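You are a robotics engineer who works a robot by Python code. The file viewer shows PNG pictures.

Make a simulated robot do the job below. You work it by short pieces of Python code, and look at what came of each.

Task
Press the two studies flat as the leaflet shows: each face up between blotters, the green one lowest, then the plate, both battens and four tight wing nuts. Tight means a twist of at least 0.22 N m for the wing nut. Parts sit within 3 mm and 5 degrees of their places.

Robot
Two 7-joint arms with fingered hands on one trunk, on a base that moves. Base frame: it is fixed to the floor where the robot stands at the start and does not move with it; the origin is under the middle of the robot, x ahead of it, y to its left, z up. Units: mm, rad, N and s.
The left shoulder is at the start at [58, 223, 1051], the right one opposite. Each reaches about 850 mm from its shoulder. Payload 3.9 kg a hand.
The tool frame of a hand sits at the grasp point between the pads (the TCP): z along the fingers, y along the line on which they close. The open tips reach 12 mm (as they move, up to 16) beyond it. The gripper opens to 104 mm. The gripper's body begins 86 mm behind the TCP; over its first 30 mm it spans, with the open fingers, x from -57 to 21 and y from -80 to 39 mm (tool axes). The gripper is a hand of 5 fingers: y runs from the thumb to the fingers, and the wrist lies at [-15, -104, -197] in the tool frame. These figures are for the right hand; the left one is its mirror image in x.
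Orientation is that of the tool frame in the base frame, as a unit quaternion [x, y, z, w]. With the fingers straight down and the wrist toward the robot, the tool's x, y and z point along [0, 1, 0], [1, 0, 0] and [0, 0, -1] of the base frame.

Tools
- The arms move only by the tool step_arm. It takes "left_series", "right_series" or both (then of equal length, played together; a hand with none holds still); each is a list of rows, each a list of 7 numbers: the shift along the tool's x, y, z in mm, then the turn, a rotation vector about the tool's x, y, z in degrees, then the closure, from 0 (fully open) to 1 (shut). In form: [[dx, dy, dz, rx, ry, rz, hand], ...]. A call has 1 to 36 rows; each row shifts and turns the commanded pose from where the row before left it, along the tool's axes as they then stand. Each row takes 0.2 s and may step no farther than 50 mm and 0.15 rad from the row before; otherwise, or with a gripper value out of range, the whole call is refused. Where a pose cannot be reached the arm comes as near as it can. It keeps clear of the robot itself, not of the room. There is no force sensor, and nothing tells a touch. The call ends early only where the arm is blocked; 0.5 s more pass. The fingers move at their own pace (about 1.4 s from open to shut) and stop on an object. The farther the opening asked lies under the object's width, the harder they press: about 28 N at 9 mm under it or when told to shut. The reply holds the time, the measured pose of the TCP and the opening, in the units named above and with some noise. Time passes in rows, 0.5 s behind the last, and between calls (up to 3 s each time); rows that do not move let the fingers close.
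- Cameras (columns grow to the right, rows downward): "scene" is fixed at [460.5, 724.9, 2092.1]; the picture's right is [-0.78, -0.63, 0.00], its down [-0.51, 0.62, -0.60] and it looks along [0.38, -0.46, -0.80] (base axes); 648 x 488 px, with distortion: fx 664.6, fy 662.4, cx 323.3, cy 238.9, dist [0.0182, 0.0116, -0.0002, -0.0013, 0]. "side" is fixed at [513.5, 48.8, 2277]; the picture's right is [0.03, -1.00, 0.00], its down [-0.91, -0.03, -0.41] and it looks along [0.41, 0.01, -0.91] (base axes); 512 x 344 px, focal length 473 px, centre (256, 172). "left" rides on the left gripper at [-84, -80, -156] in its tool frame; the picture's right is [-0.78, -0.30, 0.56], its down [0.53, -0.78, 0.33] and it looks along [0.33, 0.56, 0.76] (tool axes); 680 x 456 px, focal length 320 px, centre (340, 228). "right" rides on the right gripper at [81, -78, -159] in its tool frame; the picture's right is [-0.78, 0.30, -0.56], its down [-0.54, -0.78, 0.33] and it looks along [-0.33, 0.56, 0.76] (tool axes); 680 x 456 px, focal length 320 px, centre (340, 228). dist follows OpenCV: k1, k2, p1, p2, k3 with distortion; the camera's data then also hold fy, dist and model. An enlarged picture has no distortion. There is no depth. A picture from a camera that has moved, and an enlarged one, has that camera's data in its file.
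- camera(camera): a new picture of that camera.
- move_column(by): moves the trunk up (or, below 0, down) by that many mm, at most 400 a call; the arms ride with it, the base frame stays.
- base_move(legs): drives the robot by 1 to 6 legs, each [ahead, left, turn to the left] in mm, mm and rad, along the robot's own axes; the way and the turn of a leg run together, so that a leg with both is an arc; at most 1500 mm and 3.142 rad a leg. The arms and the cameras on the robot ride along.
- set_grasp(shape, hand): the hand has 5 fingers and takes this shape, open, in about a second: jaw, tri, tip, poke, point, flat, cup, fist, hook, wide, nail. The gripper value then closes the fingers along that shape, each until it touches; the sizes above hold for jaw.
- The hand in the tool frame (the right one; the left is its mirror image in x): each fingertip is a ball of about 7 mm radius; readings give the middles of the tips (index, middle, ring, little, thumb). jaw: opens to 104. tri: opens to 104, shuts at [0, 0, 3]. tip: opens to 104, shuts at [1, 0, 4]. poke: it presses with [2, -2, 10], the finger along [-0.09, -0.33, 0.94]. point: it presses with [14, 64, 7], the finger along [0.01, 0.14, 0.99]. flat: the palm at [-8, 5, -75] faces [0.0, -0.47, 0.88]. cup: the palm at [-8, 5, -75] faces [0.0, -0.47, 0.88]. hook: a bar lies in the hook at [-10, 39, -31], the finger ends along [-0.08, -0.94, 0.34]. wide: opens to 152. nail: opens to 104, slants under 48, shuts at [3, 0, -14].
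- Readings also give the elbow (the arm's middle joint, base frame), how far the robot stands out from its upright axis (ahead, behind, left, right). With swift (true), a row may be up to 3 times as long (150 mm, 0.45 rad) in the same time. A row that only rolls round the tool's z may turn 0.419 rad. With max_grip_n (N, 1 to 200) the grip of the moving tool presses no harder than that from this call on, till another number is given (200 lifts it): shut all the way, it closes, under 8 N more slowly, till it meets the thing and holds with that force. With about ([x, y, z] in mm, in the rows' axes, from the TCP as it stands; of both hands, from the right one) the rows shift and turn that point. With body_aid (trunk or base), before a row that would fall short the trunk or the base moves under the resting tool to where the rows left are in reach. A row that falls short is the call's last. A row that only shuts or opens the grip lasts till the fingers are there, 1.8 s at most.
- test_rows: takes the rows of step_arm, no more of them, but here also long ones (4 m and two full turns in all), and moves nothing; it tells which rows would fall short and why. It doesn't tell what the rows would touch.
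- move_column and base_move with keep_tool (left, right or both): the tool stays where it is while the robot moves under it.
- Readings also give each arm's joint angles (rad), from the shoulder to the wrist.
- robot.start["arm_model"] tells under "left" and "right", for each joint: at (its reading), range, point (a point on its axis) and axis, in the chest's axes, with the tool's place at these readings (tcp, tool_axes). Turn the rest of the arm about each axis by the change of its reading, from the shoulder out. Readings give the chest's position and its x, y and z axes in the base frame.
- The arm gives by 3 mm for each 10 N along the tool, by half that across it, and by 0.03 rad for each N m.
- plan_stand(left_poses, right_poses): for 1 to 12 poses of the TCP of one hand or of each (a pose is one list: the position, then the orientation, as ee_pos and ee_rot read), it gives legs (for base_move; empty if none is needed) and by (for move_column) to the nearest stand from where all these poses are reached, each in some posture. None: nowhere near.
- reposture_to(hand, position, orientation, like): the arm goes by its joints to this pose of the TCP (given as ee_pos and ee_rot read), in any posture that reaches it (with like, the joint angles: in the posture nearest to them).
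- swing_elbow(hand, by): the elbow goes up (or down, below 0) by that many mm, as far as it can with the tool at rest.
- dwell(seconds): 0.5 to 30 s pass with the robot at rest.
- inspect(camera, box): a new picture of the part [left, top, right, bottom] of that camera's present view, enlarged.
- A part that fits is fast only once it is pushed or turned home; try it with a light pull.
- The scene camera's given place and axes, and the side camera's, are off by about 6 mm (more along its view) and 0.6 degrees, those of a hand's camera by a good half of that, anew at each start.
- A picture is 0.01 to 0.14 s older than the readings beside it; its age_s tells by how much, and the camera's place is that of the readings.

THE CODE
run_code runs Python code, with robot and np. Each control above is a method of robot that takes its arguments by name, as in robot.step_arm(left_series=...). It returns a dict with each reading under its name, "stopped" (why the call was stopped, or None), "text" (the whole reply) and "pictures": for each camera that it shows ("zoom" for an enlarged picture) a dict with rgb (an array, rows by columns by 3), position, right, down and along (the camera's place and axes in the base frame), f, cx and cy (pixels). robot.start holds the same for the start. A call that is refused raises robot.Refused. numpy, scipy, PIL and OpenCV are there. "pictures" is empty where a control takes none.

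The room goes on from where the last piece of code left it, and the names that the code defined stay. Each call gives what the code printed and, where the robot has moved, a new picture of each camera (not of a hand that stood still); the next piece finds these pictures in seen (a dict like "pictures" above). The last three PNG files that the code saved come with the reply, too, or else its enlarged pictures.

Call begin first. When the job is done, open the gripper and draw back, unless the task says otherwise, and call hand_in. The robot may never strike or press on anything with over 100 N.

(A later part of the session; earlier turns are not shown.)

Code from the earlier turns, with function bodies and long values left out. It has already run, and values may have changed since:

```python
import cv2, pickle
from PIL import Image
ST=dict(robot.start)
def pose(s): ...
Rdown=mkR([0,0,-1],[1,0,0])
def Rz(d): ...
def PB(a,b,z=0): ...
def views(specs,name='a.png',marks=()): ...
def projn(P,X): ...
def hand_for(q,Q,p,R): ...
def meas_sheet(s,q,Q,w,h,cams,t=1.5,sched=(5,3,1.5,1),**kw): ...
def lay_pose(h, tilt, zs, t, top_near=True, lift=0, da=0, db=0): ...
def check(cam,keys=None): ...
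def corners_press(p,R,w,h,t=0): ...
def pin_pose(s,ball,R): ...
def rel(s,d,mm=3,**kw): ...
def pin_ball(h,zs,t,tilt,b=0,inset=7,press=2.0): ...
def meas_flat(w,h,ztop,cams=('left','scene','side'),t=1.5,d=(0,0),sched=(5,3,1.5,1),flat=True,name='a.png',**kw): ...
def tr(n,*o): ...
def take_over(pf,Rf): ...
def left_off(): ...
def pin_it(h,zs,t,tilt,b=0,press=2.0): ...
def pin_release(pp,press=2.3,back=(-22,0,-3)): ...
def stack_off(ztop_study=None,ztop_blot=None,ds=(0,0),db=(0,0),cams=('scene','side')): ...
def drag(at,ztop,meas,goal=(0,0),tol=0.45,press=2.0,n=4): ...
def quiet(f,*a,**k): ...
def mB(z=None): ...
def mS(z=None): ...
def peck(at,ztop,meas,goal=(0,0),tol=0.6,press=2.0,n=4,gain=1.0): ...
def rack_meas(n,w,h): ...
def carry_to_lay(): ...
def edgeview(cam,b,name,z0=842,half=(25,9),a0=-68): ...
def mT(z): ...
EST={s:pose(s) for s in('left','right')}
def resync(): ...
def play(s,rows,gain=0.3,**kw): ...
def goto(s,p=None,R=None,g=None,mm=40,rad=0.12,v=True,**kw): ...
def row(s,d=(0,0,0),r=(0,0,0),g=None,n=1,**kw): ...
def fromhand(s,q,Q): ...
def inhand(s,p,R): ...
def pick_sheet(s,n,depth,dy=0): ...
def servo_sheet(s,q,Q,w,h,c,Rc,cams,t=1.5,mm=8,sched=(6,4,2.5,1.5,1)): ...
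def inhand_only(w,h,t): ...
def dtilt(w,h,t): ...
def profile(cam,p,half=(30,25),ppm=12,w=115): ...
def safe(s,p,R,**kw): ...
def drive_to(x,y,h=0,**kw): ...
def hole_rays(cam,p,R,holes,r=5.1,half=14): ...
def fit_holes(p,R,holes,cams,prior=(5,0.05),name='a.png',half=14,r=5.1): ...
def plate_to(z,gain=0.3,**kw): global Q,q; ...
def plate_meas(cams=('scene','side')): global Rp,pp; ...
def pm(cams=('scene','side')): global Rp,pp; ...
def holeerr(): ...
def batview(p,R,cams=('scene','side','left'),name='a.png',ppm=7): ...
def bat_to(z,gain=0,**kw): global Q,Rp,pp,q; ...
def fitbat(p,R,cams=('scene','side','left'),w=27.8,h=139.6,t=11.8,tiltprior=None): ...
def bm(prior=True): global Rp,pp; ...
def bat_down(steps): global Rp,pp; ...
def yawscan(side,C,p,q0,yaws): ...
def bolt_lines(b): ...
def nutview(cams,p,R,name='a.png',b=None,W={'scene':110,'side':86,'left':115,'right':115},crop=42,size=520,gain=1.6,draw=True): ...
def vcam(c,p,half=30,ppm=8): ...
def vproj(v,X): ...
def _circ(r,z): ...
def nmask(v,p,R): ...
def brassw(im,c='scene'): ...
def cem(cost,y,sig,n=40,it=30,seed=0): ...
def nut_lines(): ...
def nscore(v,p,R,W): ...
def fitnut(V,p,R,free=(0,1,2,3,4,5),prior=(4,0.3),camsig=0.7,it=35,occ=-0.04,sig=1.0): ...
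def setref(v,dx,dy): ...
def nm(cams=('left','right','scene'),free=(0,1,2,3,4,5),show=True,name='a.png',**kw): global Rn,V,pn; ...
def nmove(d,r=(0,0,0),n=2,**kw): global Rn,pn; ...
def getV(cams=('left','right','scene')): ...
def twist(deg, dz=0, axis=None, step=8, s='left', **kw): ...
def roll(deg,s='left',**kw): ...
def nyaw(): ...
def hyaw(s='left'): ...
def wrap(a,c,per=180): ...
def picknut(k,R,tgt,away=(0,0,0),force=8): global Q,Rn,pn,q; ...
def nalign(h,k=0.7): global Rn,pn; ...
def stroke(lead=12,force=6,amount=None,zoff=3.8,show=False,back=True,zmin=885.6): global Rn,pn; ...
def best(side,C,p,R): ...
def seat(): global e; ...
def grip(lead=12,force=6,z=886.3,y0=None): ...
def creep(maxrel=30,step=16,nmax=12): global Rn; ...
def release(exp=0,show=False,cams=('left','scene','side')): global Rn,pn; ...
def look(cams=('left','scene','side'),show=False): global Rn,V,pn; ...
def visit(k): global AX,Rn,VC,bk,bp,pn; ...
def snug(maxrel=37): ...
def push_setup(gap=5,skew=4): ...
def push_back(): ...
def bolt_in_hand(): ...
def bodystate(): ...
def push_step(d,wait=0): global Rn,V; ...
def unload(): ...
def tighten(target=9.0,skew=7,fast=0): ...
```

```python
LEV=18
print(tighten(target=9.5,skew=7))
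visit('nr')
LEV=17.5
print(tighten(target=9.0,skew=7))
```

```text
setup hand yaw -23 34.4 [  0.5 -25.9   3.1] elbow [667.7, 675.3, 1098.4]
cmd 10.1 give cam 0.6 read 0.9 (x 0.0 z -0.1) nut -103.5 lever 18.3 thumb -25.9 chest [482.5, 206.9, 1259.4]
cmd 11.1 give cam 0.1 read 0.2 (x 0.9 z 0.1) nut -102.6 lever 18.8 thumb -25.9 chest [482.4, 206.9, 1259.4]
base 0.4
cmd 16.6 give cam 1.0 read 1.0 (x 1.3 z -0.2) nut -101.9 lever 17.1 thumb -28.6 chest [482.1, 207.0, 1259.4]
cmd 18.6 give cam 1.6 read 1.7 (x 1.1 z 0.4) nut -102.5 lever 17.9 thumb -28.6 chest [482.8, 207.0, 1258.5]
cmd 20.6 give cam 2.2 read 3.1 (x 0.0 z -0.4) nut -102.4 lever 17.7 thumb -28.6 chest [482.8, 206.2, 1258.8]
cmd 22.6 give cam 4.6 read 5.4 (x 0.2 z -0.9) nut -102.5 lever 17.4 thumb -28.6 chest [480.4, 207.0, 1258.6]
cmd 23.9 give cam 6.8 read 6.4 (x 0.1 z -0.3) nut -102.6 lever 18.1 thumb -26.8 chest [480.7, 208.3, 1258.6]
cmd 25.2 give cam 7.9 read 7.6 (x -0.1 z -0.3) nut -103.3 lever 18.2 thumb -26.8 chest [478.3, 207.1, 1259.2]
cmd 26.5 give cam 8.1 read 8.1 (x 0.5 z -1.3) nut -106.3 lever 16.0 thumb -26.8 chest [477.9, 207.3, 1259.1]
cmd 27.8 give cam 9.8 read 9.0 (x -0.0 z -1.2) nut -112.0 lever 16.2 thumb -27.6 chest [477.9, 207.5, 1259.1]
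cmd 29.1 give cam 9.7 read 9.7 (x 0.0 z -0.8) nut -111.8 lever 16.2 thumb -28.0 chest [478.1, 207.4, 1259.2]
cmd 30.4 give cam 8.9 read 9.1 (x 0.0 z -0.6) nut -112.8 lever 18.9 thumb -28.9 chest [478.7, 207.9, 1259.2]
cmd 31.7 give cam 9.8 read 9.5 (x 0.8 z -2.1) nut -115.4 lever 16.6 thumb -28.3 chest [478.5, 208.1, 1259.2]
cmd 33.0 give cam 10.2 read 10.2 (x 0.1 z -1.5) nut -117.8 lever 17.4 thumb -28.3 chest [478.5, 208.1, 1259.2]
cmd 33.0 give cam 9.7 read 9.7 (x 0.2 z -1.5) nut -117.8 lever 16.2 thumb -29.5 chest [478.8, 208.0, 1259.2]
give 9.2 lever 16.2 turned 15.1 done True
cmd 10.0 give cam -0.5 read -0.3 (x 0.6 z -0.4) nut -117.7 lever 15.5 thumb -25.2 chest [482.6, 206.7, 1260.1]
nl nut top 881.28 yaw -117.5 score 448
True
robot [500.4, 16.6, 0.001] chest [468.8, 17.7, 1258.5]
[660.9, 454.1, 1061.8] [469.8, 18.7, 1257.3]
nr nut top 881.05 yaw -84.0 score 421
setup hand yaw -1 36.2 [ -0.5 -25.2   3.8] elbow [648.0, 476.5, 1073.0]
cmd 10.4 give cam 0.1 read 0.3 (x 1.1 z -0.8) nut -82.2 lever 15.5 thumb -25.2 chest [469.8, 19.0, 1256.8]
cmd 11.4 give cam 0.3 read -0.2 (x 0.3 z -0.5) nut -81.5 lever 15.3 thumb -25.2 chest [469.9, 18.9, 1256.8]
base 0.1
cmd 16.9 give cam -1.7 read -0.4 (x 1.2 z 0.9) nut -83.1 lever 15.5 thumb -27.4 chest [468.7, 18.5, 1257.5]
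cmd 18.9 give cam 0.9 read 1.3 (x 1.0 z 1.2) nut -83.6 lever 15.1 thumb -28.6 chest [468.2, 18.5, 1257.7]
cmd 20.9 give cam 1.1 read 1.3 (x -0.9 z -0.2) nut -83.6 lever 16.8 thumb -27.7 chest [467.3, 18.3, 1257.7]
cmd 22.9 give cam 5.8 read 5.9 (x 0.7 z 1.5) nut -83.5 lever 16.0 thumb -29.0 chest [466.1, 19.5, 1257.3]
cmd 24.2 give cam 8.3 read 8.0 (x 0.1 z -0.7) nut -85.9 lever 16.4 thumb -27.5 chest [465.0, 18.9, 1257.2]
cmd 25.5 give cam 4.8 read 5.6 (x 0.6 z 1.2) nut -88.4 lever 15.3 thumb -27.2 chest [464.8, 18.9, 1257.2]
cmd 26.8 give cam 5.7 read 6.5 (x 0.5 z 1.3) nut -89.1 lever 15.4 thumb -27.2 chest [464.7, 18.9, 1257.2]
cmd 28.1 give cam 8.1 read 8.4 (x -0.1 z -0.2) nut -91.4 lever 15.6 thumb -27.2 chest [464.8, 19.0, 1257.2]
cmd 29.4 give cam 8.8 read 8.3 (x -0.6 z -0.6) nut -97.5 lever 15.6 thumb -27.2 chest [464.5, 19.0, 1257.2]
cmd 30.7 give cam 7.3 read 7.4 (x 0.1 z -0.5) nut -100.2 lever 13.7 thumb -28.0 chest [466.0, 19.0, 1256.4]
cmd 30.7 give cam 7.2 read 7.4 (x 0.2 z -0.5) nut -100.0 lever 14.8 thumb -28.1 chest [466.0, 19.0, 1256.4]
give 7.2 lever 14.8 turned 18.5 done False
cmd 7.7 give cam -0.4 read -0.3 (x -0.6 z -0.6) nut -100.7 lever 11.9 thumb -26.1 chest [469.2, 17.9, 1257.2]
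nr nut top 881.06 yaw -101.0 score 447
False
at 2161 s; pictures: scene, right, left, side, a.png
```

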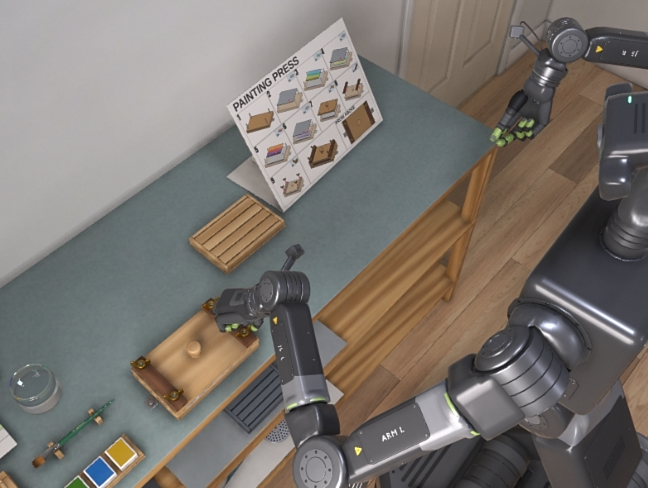

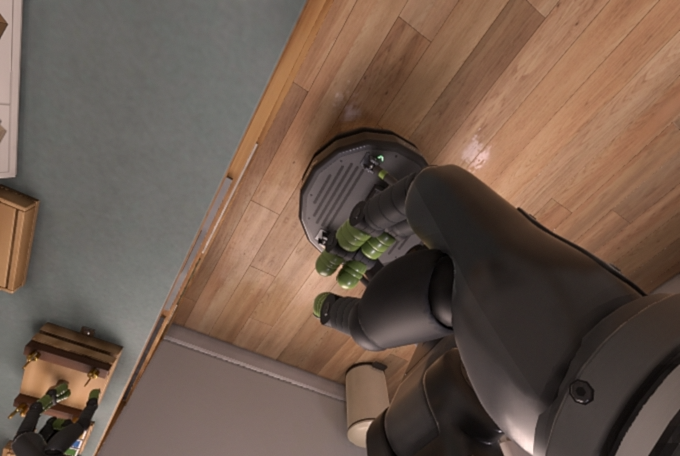

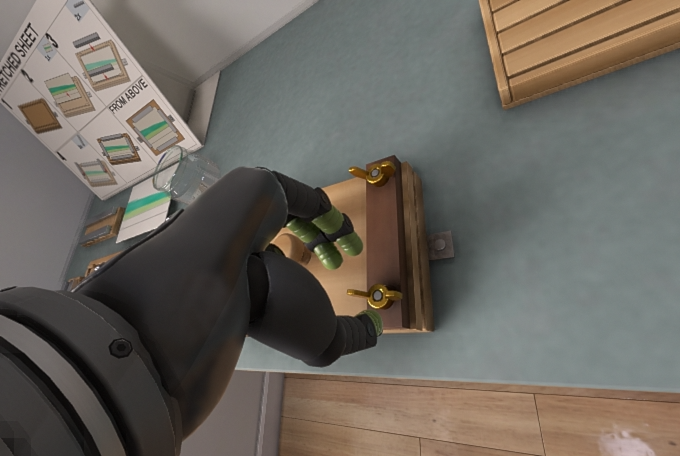

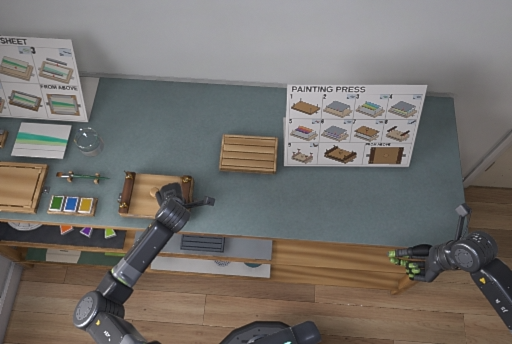

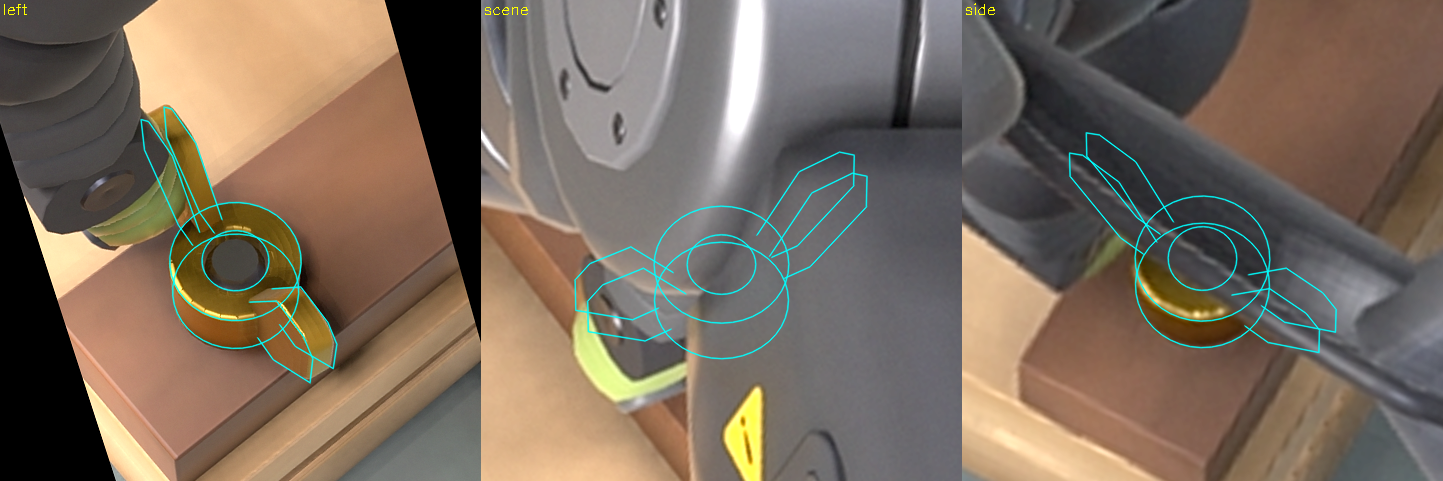

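```python
LEV=18.3
for i_ in range(2):
    if tighten(target=9.3,skew=7): break
```

```text
setup hand yaw -18 34.9 [  0.2 -26.1   2.4] elbow [650.9, 484.7, 1085.1]
cmd 10.3 give cam 1.1 read 0.3 (x 0.3 z -0.8) nut -100.7 lever 18.3 thumb -26.1 chest [469.7, 19.6, 1257.1]
cmd 11.3 give cam 1.2 read 0.6 (x -0.7 z 0.0) nut -100.7 lever 20.1 thumb -26.1 chest [469.7, 19.5, 1257.1]
base 0.8
cmd 16.8 give cam 1.2 read 1.4 (x -0.4 z 0.3) nut -99.7 lever 19.1 thumb -28.0 chest [469.3, 19.6, 1257.1]
cmd 18.8 give cam 4.0 read 3.0 (x -0.4 z 0.6) nut -99.7 lever 18.3 thumb -28.0 chest [468.1, 18.9, 1257.2]
cmd 20.8 give cam 5.0 read 4.2 (x -0.4 z -1.2) nut -99.7 lever 18.8 thumb -27.2 chest [466.6, 18.9, 1257.4]
cmd 22.8 give cam 7.0 read 6.2 (x -0.5 z -1.2) nut -99.6 lever 18.9 thumb -27.2 chest [466.7, 19.6, 1257.0]
cmd 24.1 give cam 6.6 read 6.2 (x -0.9 z -1.0) nut -100.7 lever 18.6 thumb -27.2 chest [465.9, 18.9, 1257.4]
cmd 25.4 give cam 7.5 read 7.1 (x -0.5 z -0.9) nut -102.5 lever 18.0 thumb -27.2 chest [465.8, 19.0, 1257.4]
cmd 26.7 give cam 7.6 read 7.6 (x -0.0 z -0.7) nut -106.6 lever 16.7 thumb -27.2 chest [465.3, 19.0, 1256.8]
cmd 28.0 give cam 8.3 read 7.3 (x -0.8 z -1.1) nut -107.0 lever 17.9 thumb -28.0 chest [465.3, 19.2, 1256.8]
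cmd 29.3 give cam 8.6 read 8.3 (x -1.0 z -1.7) nut -109.7 lever 17.1 thumb -28.0 chest [465.2, 19.2, 1256.8]
cmd 30.6 give cam 8.8 read 7.9 (x -1.4 z -1.4) nut -113.6 lever 17.3 thumb -29.4 chest [465.0, 19.3, 1256.8]
cmd 31.9 give cam 10.0 read 9.0 (x -1.5 z -1.8) nut -114.7 lever 16.9 thumb -27.9 chest [464.4, 19.3, 1256.8]
cmd 33.2 give cam 7.7 read 8.1 (x -1.0 z -1.5) nut -117.5 lever 17.8 thumb -29.7 chest [464.5, 19.2, 1256.8]
cmd 34.5 give cam 7.2 read 7.8 (x -0.9 z -0.3) nut -117.5 lever 17.9 thumb -30.2 chest [464.2, 19.3, 1256.8]
cmd 35.8 give cam 8.4 read 8.6 (x -1.8 z -0.8) nut -120.9 lever 18.0 thumb -30.0 chest [463.9, 19.2, 1256.8]
cmd 35.8 give cam 8.4 read 8.6 (x -1.8 z -0.8) nut -121.0 lever 17.9 thumb -30.0 chest [463.9, 19.3, 1256.8]
give 7.7 lever 17.9 turned 20.3 done False
cmd 12.8 give cam 1.1 read -0.1 (x 0.3 z -0.9) nut -122.6 lever 11.7 thumb -24.4 chest [469.8, 19.0, 1258.2]
nr nut top 881.05 yaw -121.2 score 479
setup hand yaw -38 35.9 [ -0.4 -24.4   3.1] elbow [669.5, 477.2, 1095.6]
cmd 10.2 give cam 0.7 read 0.5 (x -0.5 z 0.1) nut -121.7 lever 19.4 thumb -24.4 chest [469.4, 18.7, 1258.1]
cmd 11.2 give cam -0.1 read -0.5 (x -0.5 z 1.0) nut -121.7 lever 18.8 thumb -24.4 chest [469.4, 18.7, 1258.1]
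base 0.1
cmd 16.7 give cam 1.1 read 1.4 (x -1.8 z 1.6) nut -120.3 lever 22.0 thumb -28.5 chest [469.8, 19.3, 1257.0]
cmd 18.7 give cam -0.4 read 1.2 (x -0.9 z 1.2) nut -120.6 lever 19.7 thumb -28.5 chest [469.4, 19.6, 1257.0]
cmd 18.7 give cam 3.6 read 3.3 (x -0.7 z 0.5) nut -120.5 lever 18.1 thumb -26.6 chest [469.4, 18.4, 1258.0]
give 3.3 lever 18.1 turned -1.2 done False
cmd -4.3 give cam -1.4 read -2.4 (x -0.2 z -0.1) nut -121.8 lever 19.3 thumb -26.1 chest [469.0, 20.1, 1258.5]
nr nut top 881.02 yaw -121.8 score 479
at 2223 s; pictures: scene, side, a.png
```

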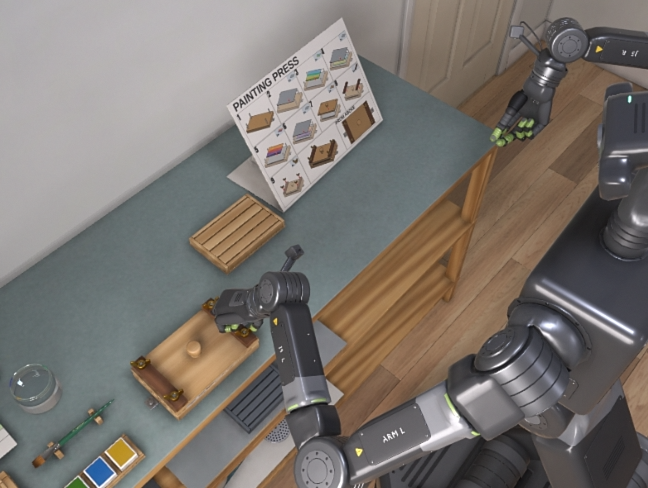

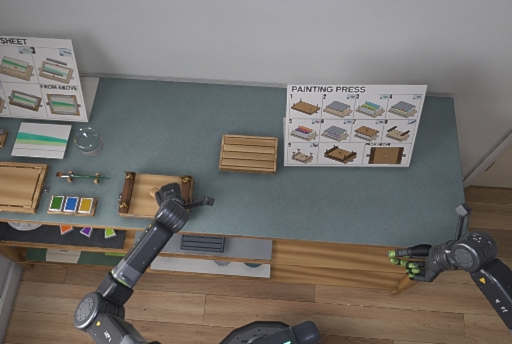

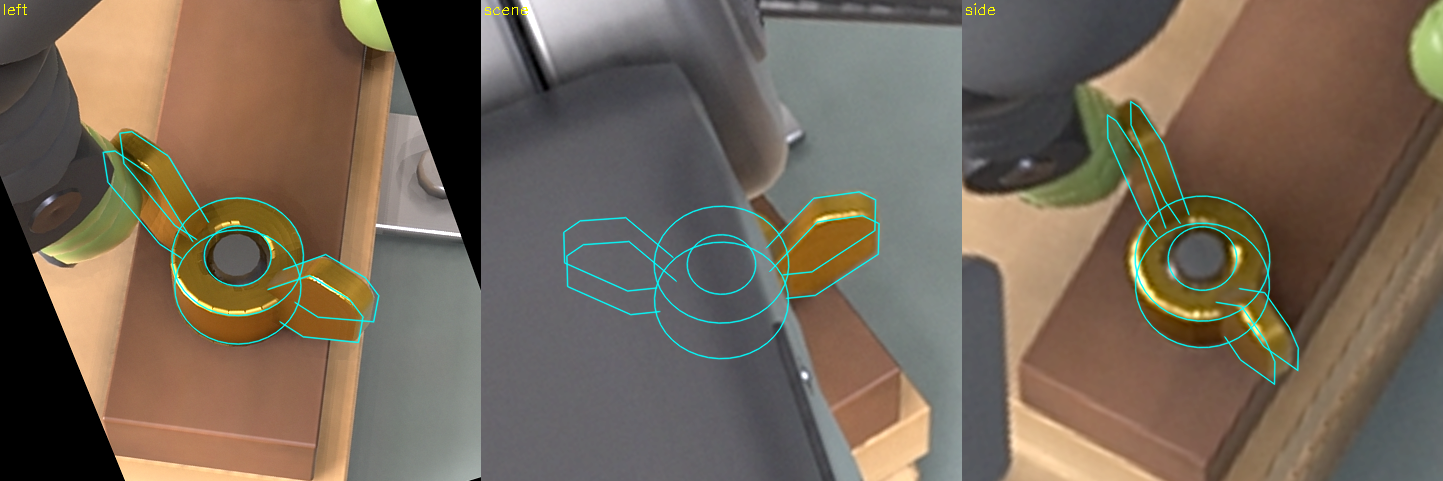

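```python
visit('fr')
LEV=17.3
print(tighten(target=8.3,skew=7))
```

```text
robot [596.6, 17.3, 0.009] chest [568.8, 17.9, 1257.3]
[760.8, 444.5, 1054.4] [569.1, 16.4, 1258.1]
fr nut top 881.09 yaw -104.6 score 470
setup hand yaw -22 34.7 [  0.2 -26.1   3.2] elbow [752.3, 472.1, 1076.7]
cmd 10.5 give cam -1.2 read 0.2 (x -0.1 z 0.9) nut -104.6 lever 16.9 thumb -26.1 chest [569.2, 16.6, 1258.2]
cmd 11.5 give cam -1.0 read -0.6 (x -1.8 z 0.3) nut -104.5 lever 20.2 thumb -26.1 chest [569.2, 16.6, 1258.2]
base -0.7
cmd 17.0 give cam 1.1 read 0.8 (x 0.8 z 0.7) nut -104.1 lever 16.6 thumb -28.0 chest [568.9, 16.7, 1258.1]
cmd 19.0 give cam 1.7 read 1.8 (x -0.1 z -0.2) nut -103.7 lever 16.9 thumb -28.0 chest [567.2, 17.6, 1258.8]
cmd 21.0 give cam 1.8 read 2.5 (x -0.6 z -0.2) nut -103.8 lever 16.5 thumb -28.0 chest [565.2, 16.9, 1257.5]
cmd 23.0 give cam 5.0 read 4.9 (x -0.7 z -0.7) nut -104.3 lever 16.7 thumb -27.5 chest [565.4, 18.8, 1257.2]
cmd 24.3 give cam 7.4 read 7.7 (x 0.7 z 0.2) nut -104.7 lever 15.7 thumb -27.5 chest [564.7, 18.9, 1258.1]
cmd 25.6 give cam 8.6 read 8.2 (x -0.8 z -1.1) nut -104.8 lever 16.8 thumb -27.5 chest [563.6, 18.6, 1258.9]
cmd 25.6 give cam 8.3 read 8.0 (x -0.5 z -1.0) nut -104.4 lever 16.6 thumb -27.5 chest [563.6, 18.4, 1258.9]
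give 8.8 lever 16.6 turned -0.1 done True
cmd 2.6 give cam -0.8 read -0.1 (x 0.2 z 1.0) nut -105.4 lever 18.4 thumb -25.3 chest [567.7, 17.4, 1257.6]
fr nut top 881.13 yaw -105.5 score 452
True
at 2251 s; pictures: scene, right, left, side, a.png
```

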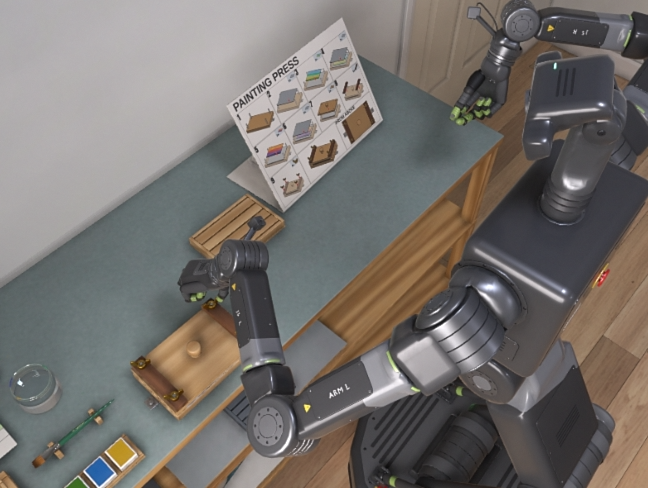

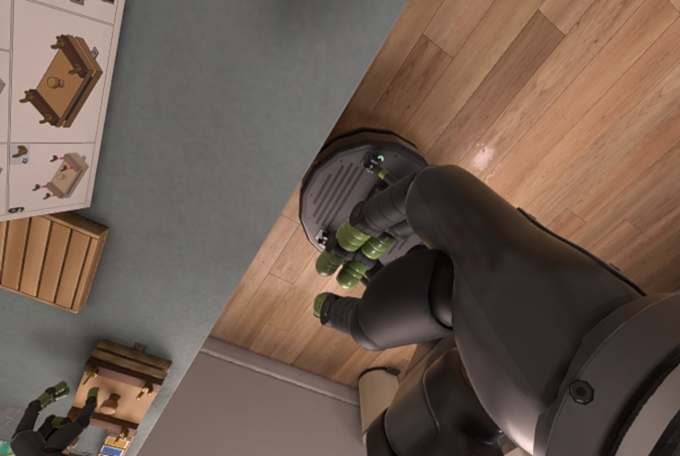

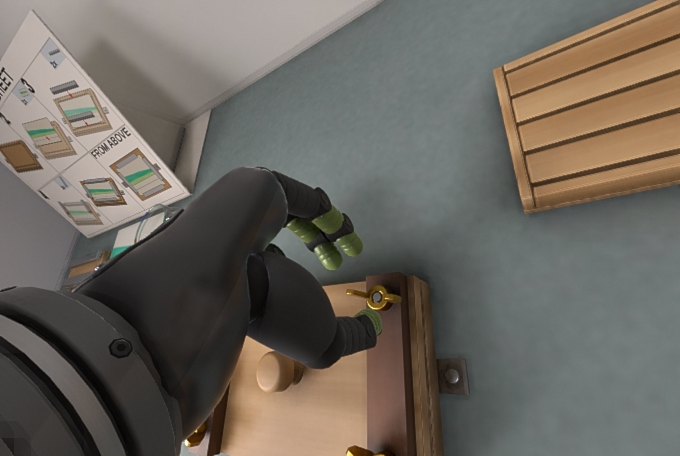

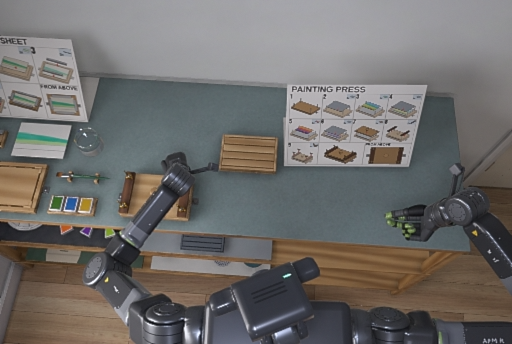

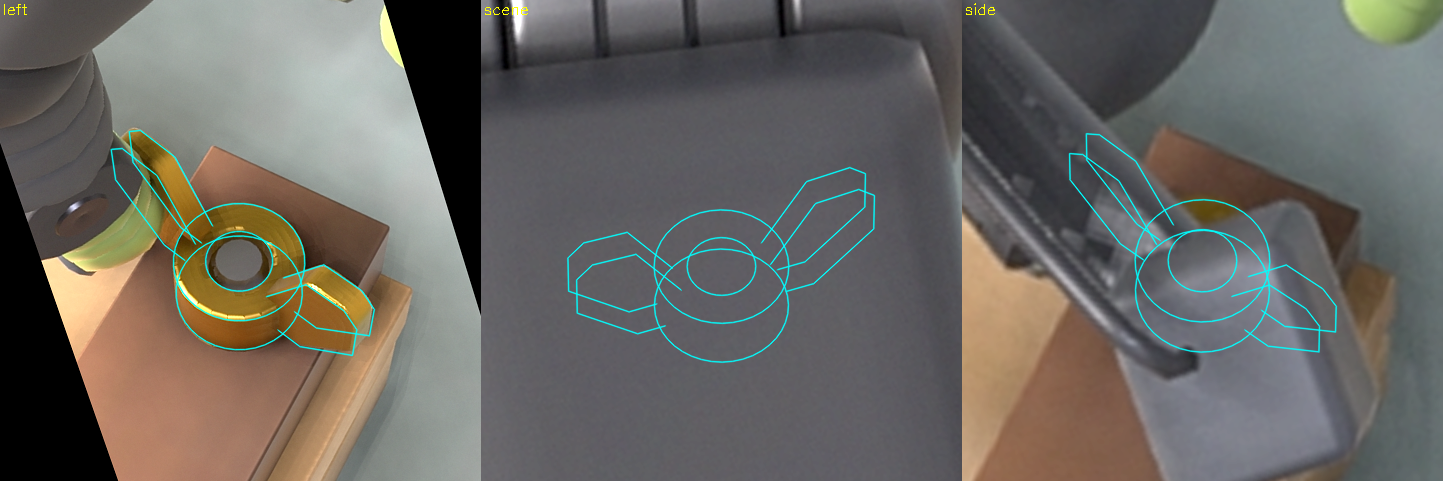

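```python
visit('fl')
LEV=17.3
print(tighten(target=8.0,skew=7))
visit('nl')
print(tighten(target=8.0,skew=7))
```

```text
robot [604.5, 208.9, 0.008] chest [573.3, 204.2, 1257.4]
[769.6, 629.4, 1053.6] [572.7, 203.6, 1257.0]
fl nut top 881.30 yaw -130.4 score 460
setup hand yaw -47 36.2 [ -0.1 -25.3   3.1] elbow [783.2, 650.1, 1088.2]
cmd 10.8 give cam -0.4 read -0.6 (x 0.0 z -0.8) nut -130.6 lever 16.9 thumb -25.3 chest [572.9, 203.9, 1257.0]
cmd 11.8 give cam 0.6 read -0.4 (x 0.6 z -0.2) nut -130.6 lever 16.1 thumb -25.3 chest [572.8, 204.0, 1257.0]
base -0.2
cmd 17.3 give cam 1.3 read 1.5 (x -0.2 z 0.6) nut -130.4 lever 18.7 thumb -28.0 chest [572.6, 204.2, 1257.0]
cmd 19.3 give cam 2.4 read 2.2 (x 0.3 z -0.3) nut -130.2 lever 17.2 thumb -28.2 chest [572.4, 204.6, 1257.4]
cmd 21.3 give cam 5.7 read 4.6 (x -1.3 z -0.3) nut -130.5 lever 19.2 thumb -25.8 chest [570.8, 205.5, 1257.8]
cmd 22.6 give cam 7.1 read 5.9 (x -1.3 z -0.5) nut -130.6 lever 19.3 thumb -25.8 chest [570.5, 205.7, 1257.8]
cmd 23.9 give cam 7.7 read 7.2 (x -1.1 z -0.6) nut -131.0 lever 19.9 thumb -26.1 chest [571.4, 205.0, 1258.0]
cmd 23.9 give cam 7.5 read 7.1 (x -1.1 z -0.5) nut -130.8 lever 19.9 thumb -26.1 chest [571.4, 204.9, 1258.0]
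give 7.5 lever 19.9 turned 0.2 done False
cmd 0.9 give cam 1.0 read 0.2 (x 0.2 z -1.0) nut -131.0 lever 17.3 thumb -25.3 chest [572.5, 204.3, 1257.2]
fl nut top 881.32 yaw -130.5 score 443
False
robot [511.1, 203.1, 0.009] chest [479.5, 200.8, 1257.0]
[666.6, 636.1, 1056.0] [480.6, 201.3, 1259.2]
nl nut top 881.24 yaw -117.6 score 419
setup hand yaw -35 34.7 [ -0.3 -25.3   2.9] elbow [668.0, 662.4, 1088.1]
cmd 10.7 give cam -0.2 read -0.4 (x -0.7 z -0.6) nut -117.2 lever 17.2 thumb -25.3 chest [481.6, 199.6, 1259.0]
cmd 11.7 give cam 0.3 read 0.3 (x -0.6 z -0.3) nut -117.2 lever 17.2 thumb -25.3 chest [481.6, 199.6, 1258.9]
base -0.0
cmd 17.2 give cam 2.1 read 0.9 (x 0.2 z -0.4) nut -117.2 lever 18.4 thumb -28.3 chest [481.1, 199.7, 1258.9]
cmd 19.2 give cam 1.8 read 2.9 (x -0.0 z 0.2) nut -117.2 lever 18.1 thumb -28.3 chest [479.8, 200.6, 1258.2]
cmd 21.2 give cam 3.6 read 4.7 (x -0.1 z -0.3) nut -117.2 lever 17.9 thumb -28.3 chest [479.3, 200.8, 1258.2]
cmd 23.2 give cam 7.3 read 6.4 (x -0.4 z -0.8) nut -117.7 lever 17.9 thumb -27.0 chest [478.5, 202.0, 1259.1]
cmd 24.5 give cam 7.5 read 7.8 (x -0.3 z -1.2) nut -117.7 lever 17.6 thumb -27.0 chest [478.0, 201.5, 1257.7]
cmd 25.8 give cam 8.4 read 8.7 (x -0.3 z -1.1) nut -117.6 lever 17.6 thumb -27.0 chest [477.6, 201.6, 1257.7]
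cmd 25.8 give cam 8.0 read 8.6 (x -0.2 z -0.9) nut -118.0 lever 16.3 thumb -27.0 chest [477.5, 201.6, 1257.7]
give 8.3 lever 16.3 turned 0.8 done True
cmd 2.8 give cam 1.2 read 0.4 (x 0.6 z -1.0) nut -117.7 lever 17.3 thumb -25.6 chest [480.0, 200.7, 1257.8]
nl nut top 880.81 yaw -118.2 score 448
True
at 2310 s; pictures: scene, right, left, side, a.png
```

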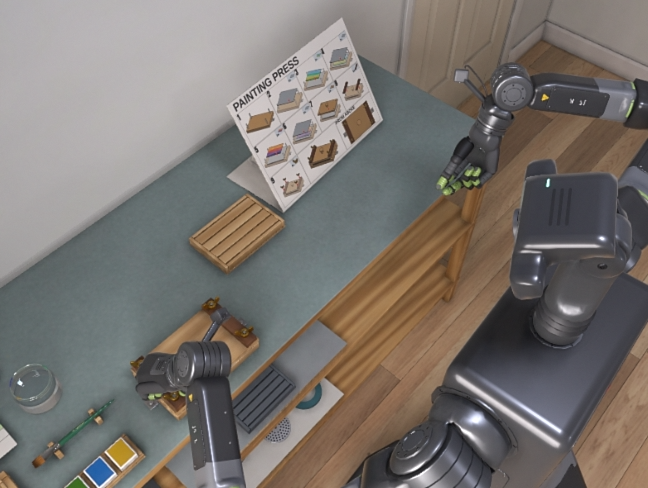

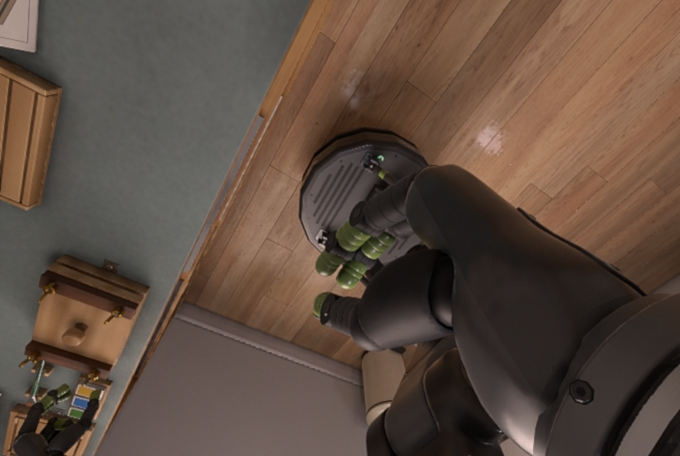

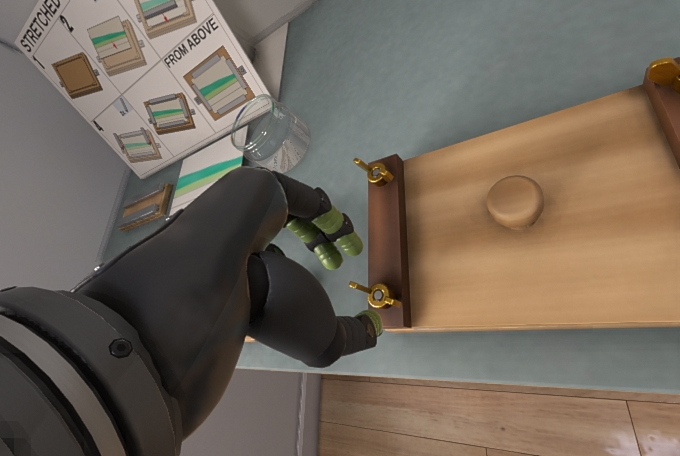

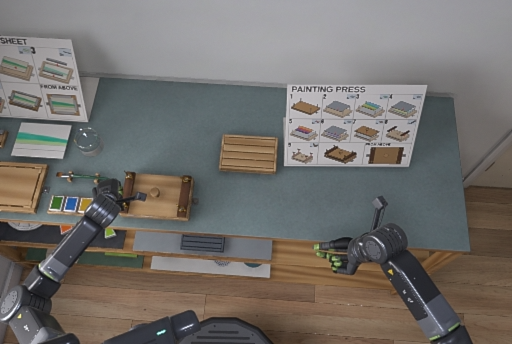

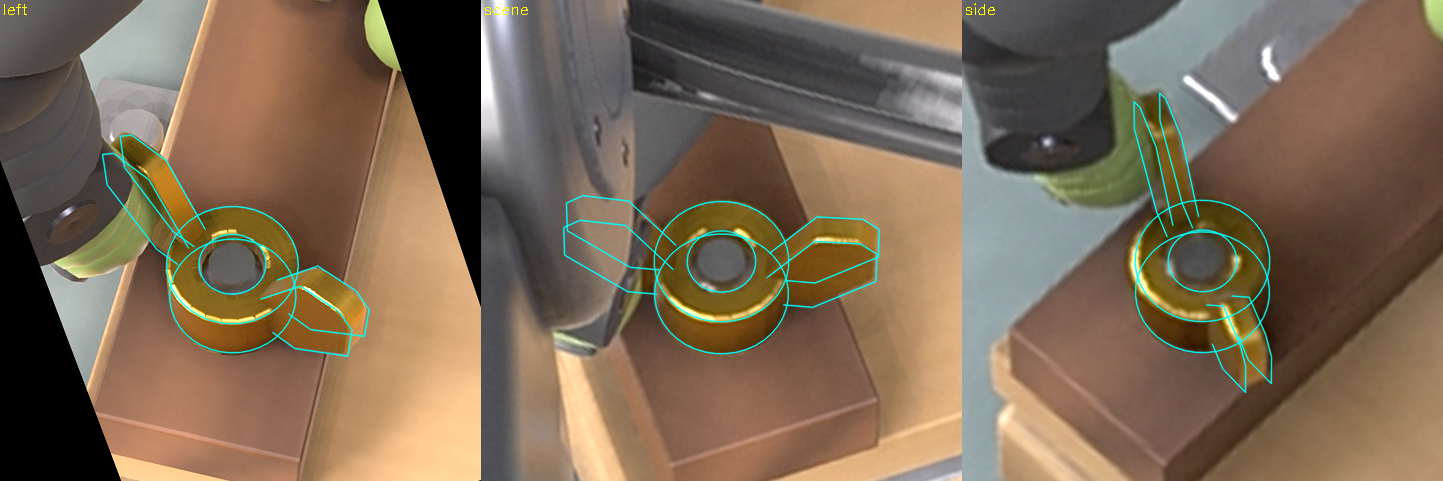

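```python
visit('nr')
LEV=16.8
print(tighten(target=8.0,skew=7))
```

```text
robot [501.1, 16.5, 0.012] chest [471.3, 14.6, 1258.3]
[660.8, 453.6, 1057.2] [471.3, 16.2, 1257.3]
nr nut top 880.98 yaw -121.5 score 475
setup hand yaw -39 35.7 [ -0.3 -25.6   3.4] elbow [667.0, 473.8, 1090.2]
cmd 10.9 give cam -1.3 read -0.7 (x 0.2 z -0.9) nut -121.0 lever 16.9 thumb -25.6 chest [471.6, 16.4, 1257.3]
cmd 11.9 give cam 1.5 read 0.6 (x -1.6 z -0.2) nut -120.9 lever 18.6 thumb -25.6 chest [471.5, 16.4, 1257.3]
base 0.0
cmd 17.4 give cam 1.1 read 0.6 (x -1.5 z -0.5) nut -120.3 lever 18.1 thumb -27.7 chest [472.1, 15.7, 1258.6]
cmd 19.4 give cam 1.3 read 2.0 (x -0.6 z -0.7) nut -120.1 lever 17.9 thumb -27.7 chest [471.8, 16.0, 1258.6]
cmd 21.4 give cam 3.1 read 3.8 (x -0.7 z -0.4) nut -120.2 lever 19.0 thumb -27.7 chest [469.9, 15.6, 1258.2]
cmd 23.4 give cam 6.3 read 6.4 (x -0.9 z -1.1) nut -120.9 lever 16.0 thumb -27.0 chest [468.9, 18.0, 1258.5]
cmd 24.7 give cam 9.5 read 8.2 (x -0.6 z -1.4) nut -120.8 lever 17.6 thumb -26.2 chest [468.4, 16.5, 1258.8]
cmd 24.7 give cam 8.3 read 8.4 (x -1.2 z 0.2) nut -121.0 lever 19.0 thumb -27.4 chest [468.3, 16.3, 1258.8]
give 8.3 lever 19.0 turned 0.0 done True
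cmd 1.7 give cam 0.5 read 0.3 (x -0.6 z -0.9) nut -122.4 lever 18.6 thumb -26.1 chest [472.2, 15.6, 1258.3]
nr nut top 881.05 yaw -121.4 score 477
True
at 2338 s; pictures: scene, right, left, side, a.png
```

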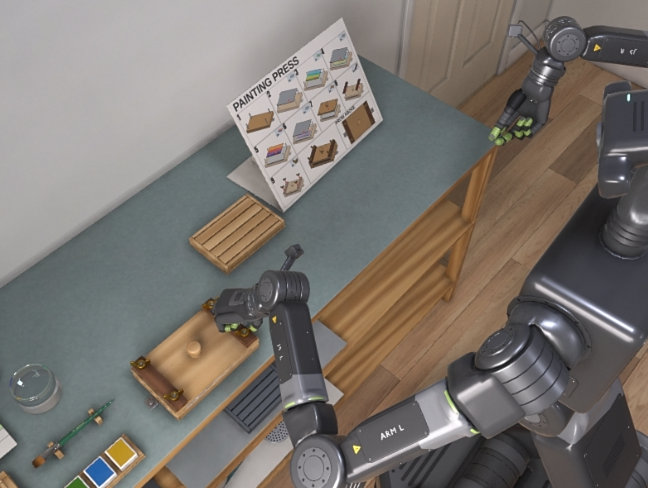

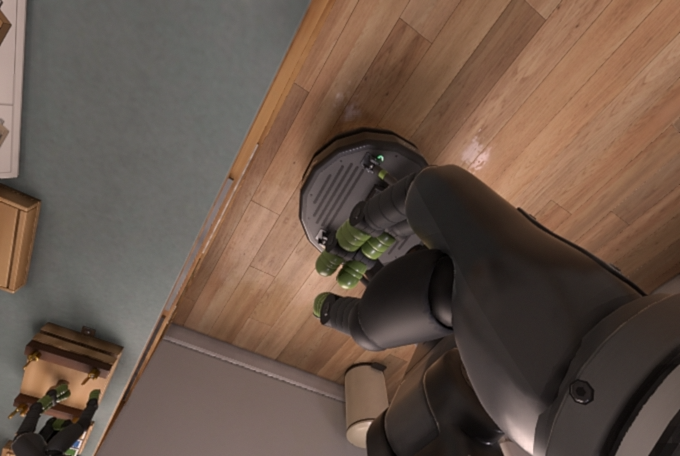

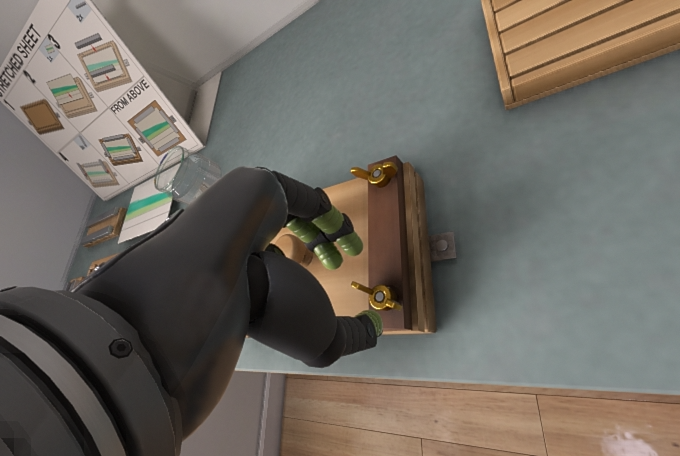

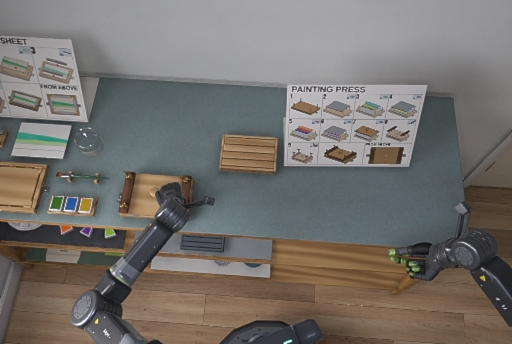

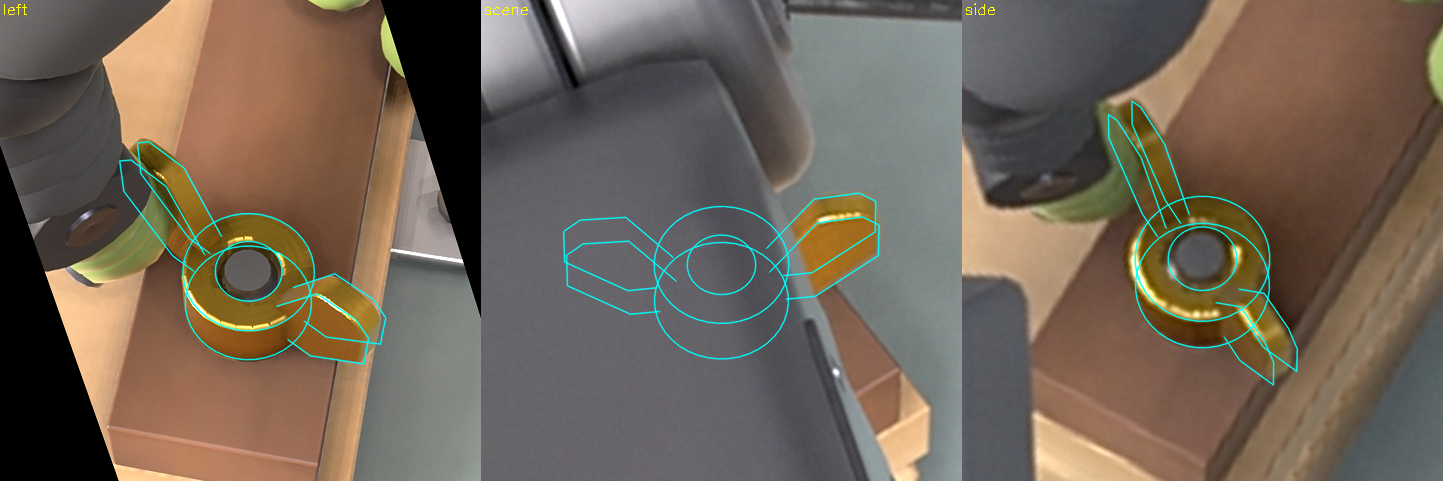

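```python
p=EST['left'][0]
safe('left',np.array([p[0],p[1],1060.]),Rz(20)@Rdown,v=False)
drive_to(300,18,0)
row('left',g=0.0,n=2);row('right',g=0.0,n=2)
print(ST['left_opening'],ST['right_opening'],pose('left')[0],pose('right')[0])
views([('scene',PB(0,0,860),330),('side',PB(0,0,860),330)],'a.png')
```

```text
robot [300.6, 18.8, 0.007] chest [269.6, 17.3, 1257.7]
96.8 97.1 [ 809.4  306.1 1058.9] [ 616.5 -274.3 1119.1]
at 2350 s; pictures: scene, right, left, side, a.png
```

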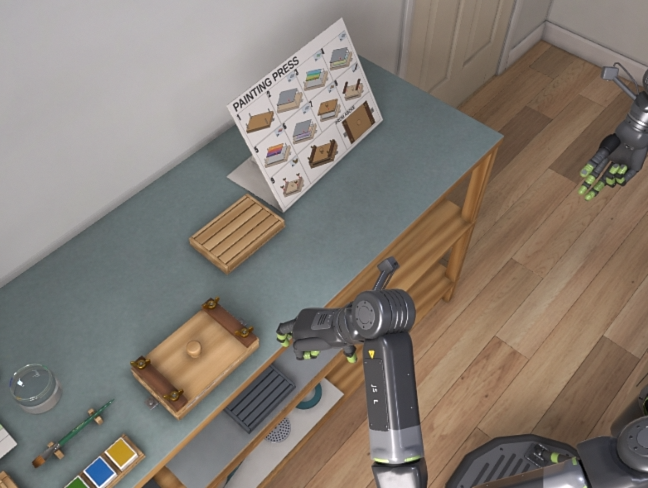

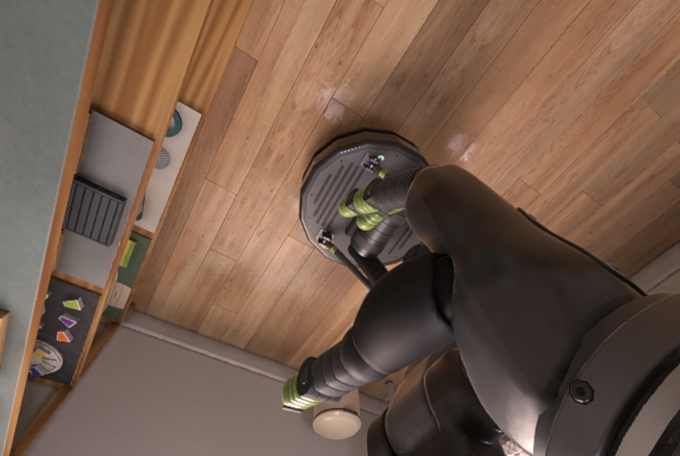

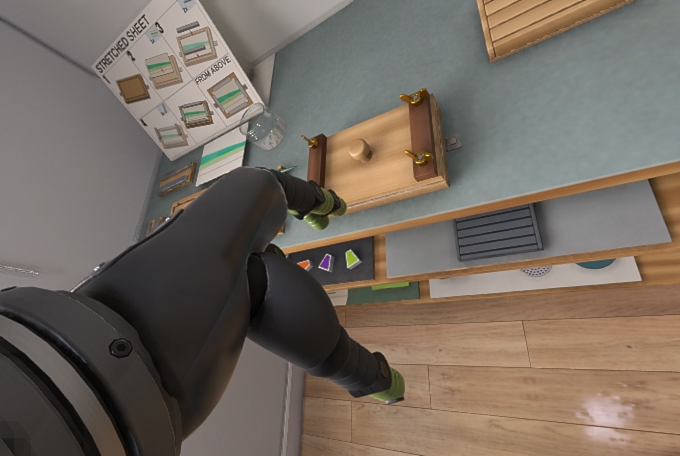

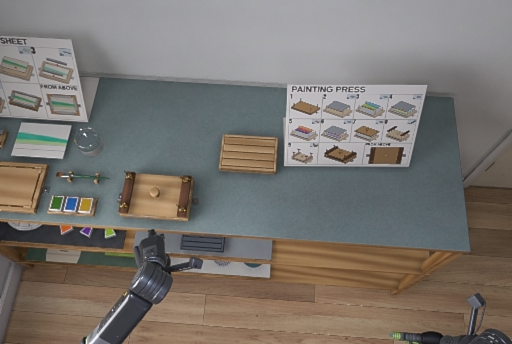

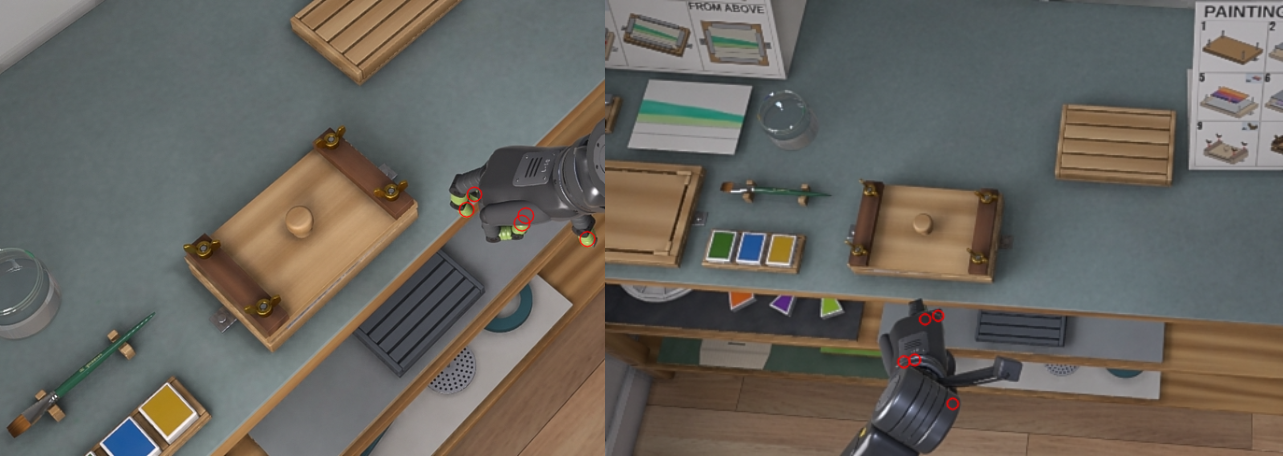

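```python
z1=robot.inspect(camera='scene',box=[120,285,280,425])['pictures']['zoom']['rgb']
z2=robot.inspect(camera='side',box=[280,80,432,172])['pictures']['zoom']['rgb']
z3=robot.inspect(camera='left',box=[290,75,470,225])['pictures']['zoom']['rgb']
def H(im,h=560): return cv2.resize(np.asarray(im),(int(im.shape[1]*h/im.shape[0]),h))
Image.fromarray(np.hstack([H(z1),H(z3)])).save('a.png')
Image.fromarray(H(z2)).save('b.png')
s0=robot.start['pictures']
Image.fromarray(np.vstack([np.hstack([H(s0['scene']['rgb'],488),H(seen['scene']['rgb'],488)]),np.hstack([cv2.resize(s0['side']['rgb'],(648,436)),cv2.resize(seen['side']['rgb'],(648,436))])])).save('c.png')
```

```text
at 2352 s; pictures: a.png, b.png, c.png
```

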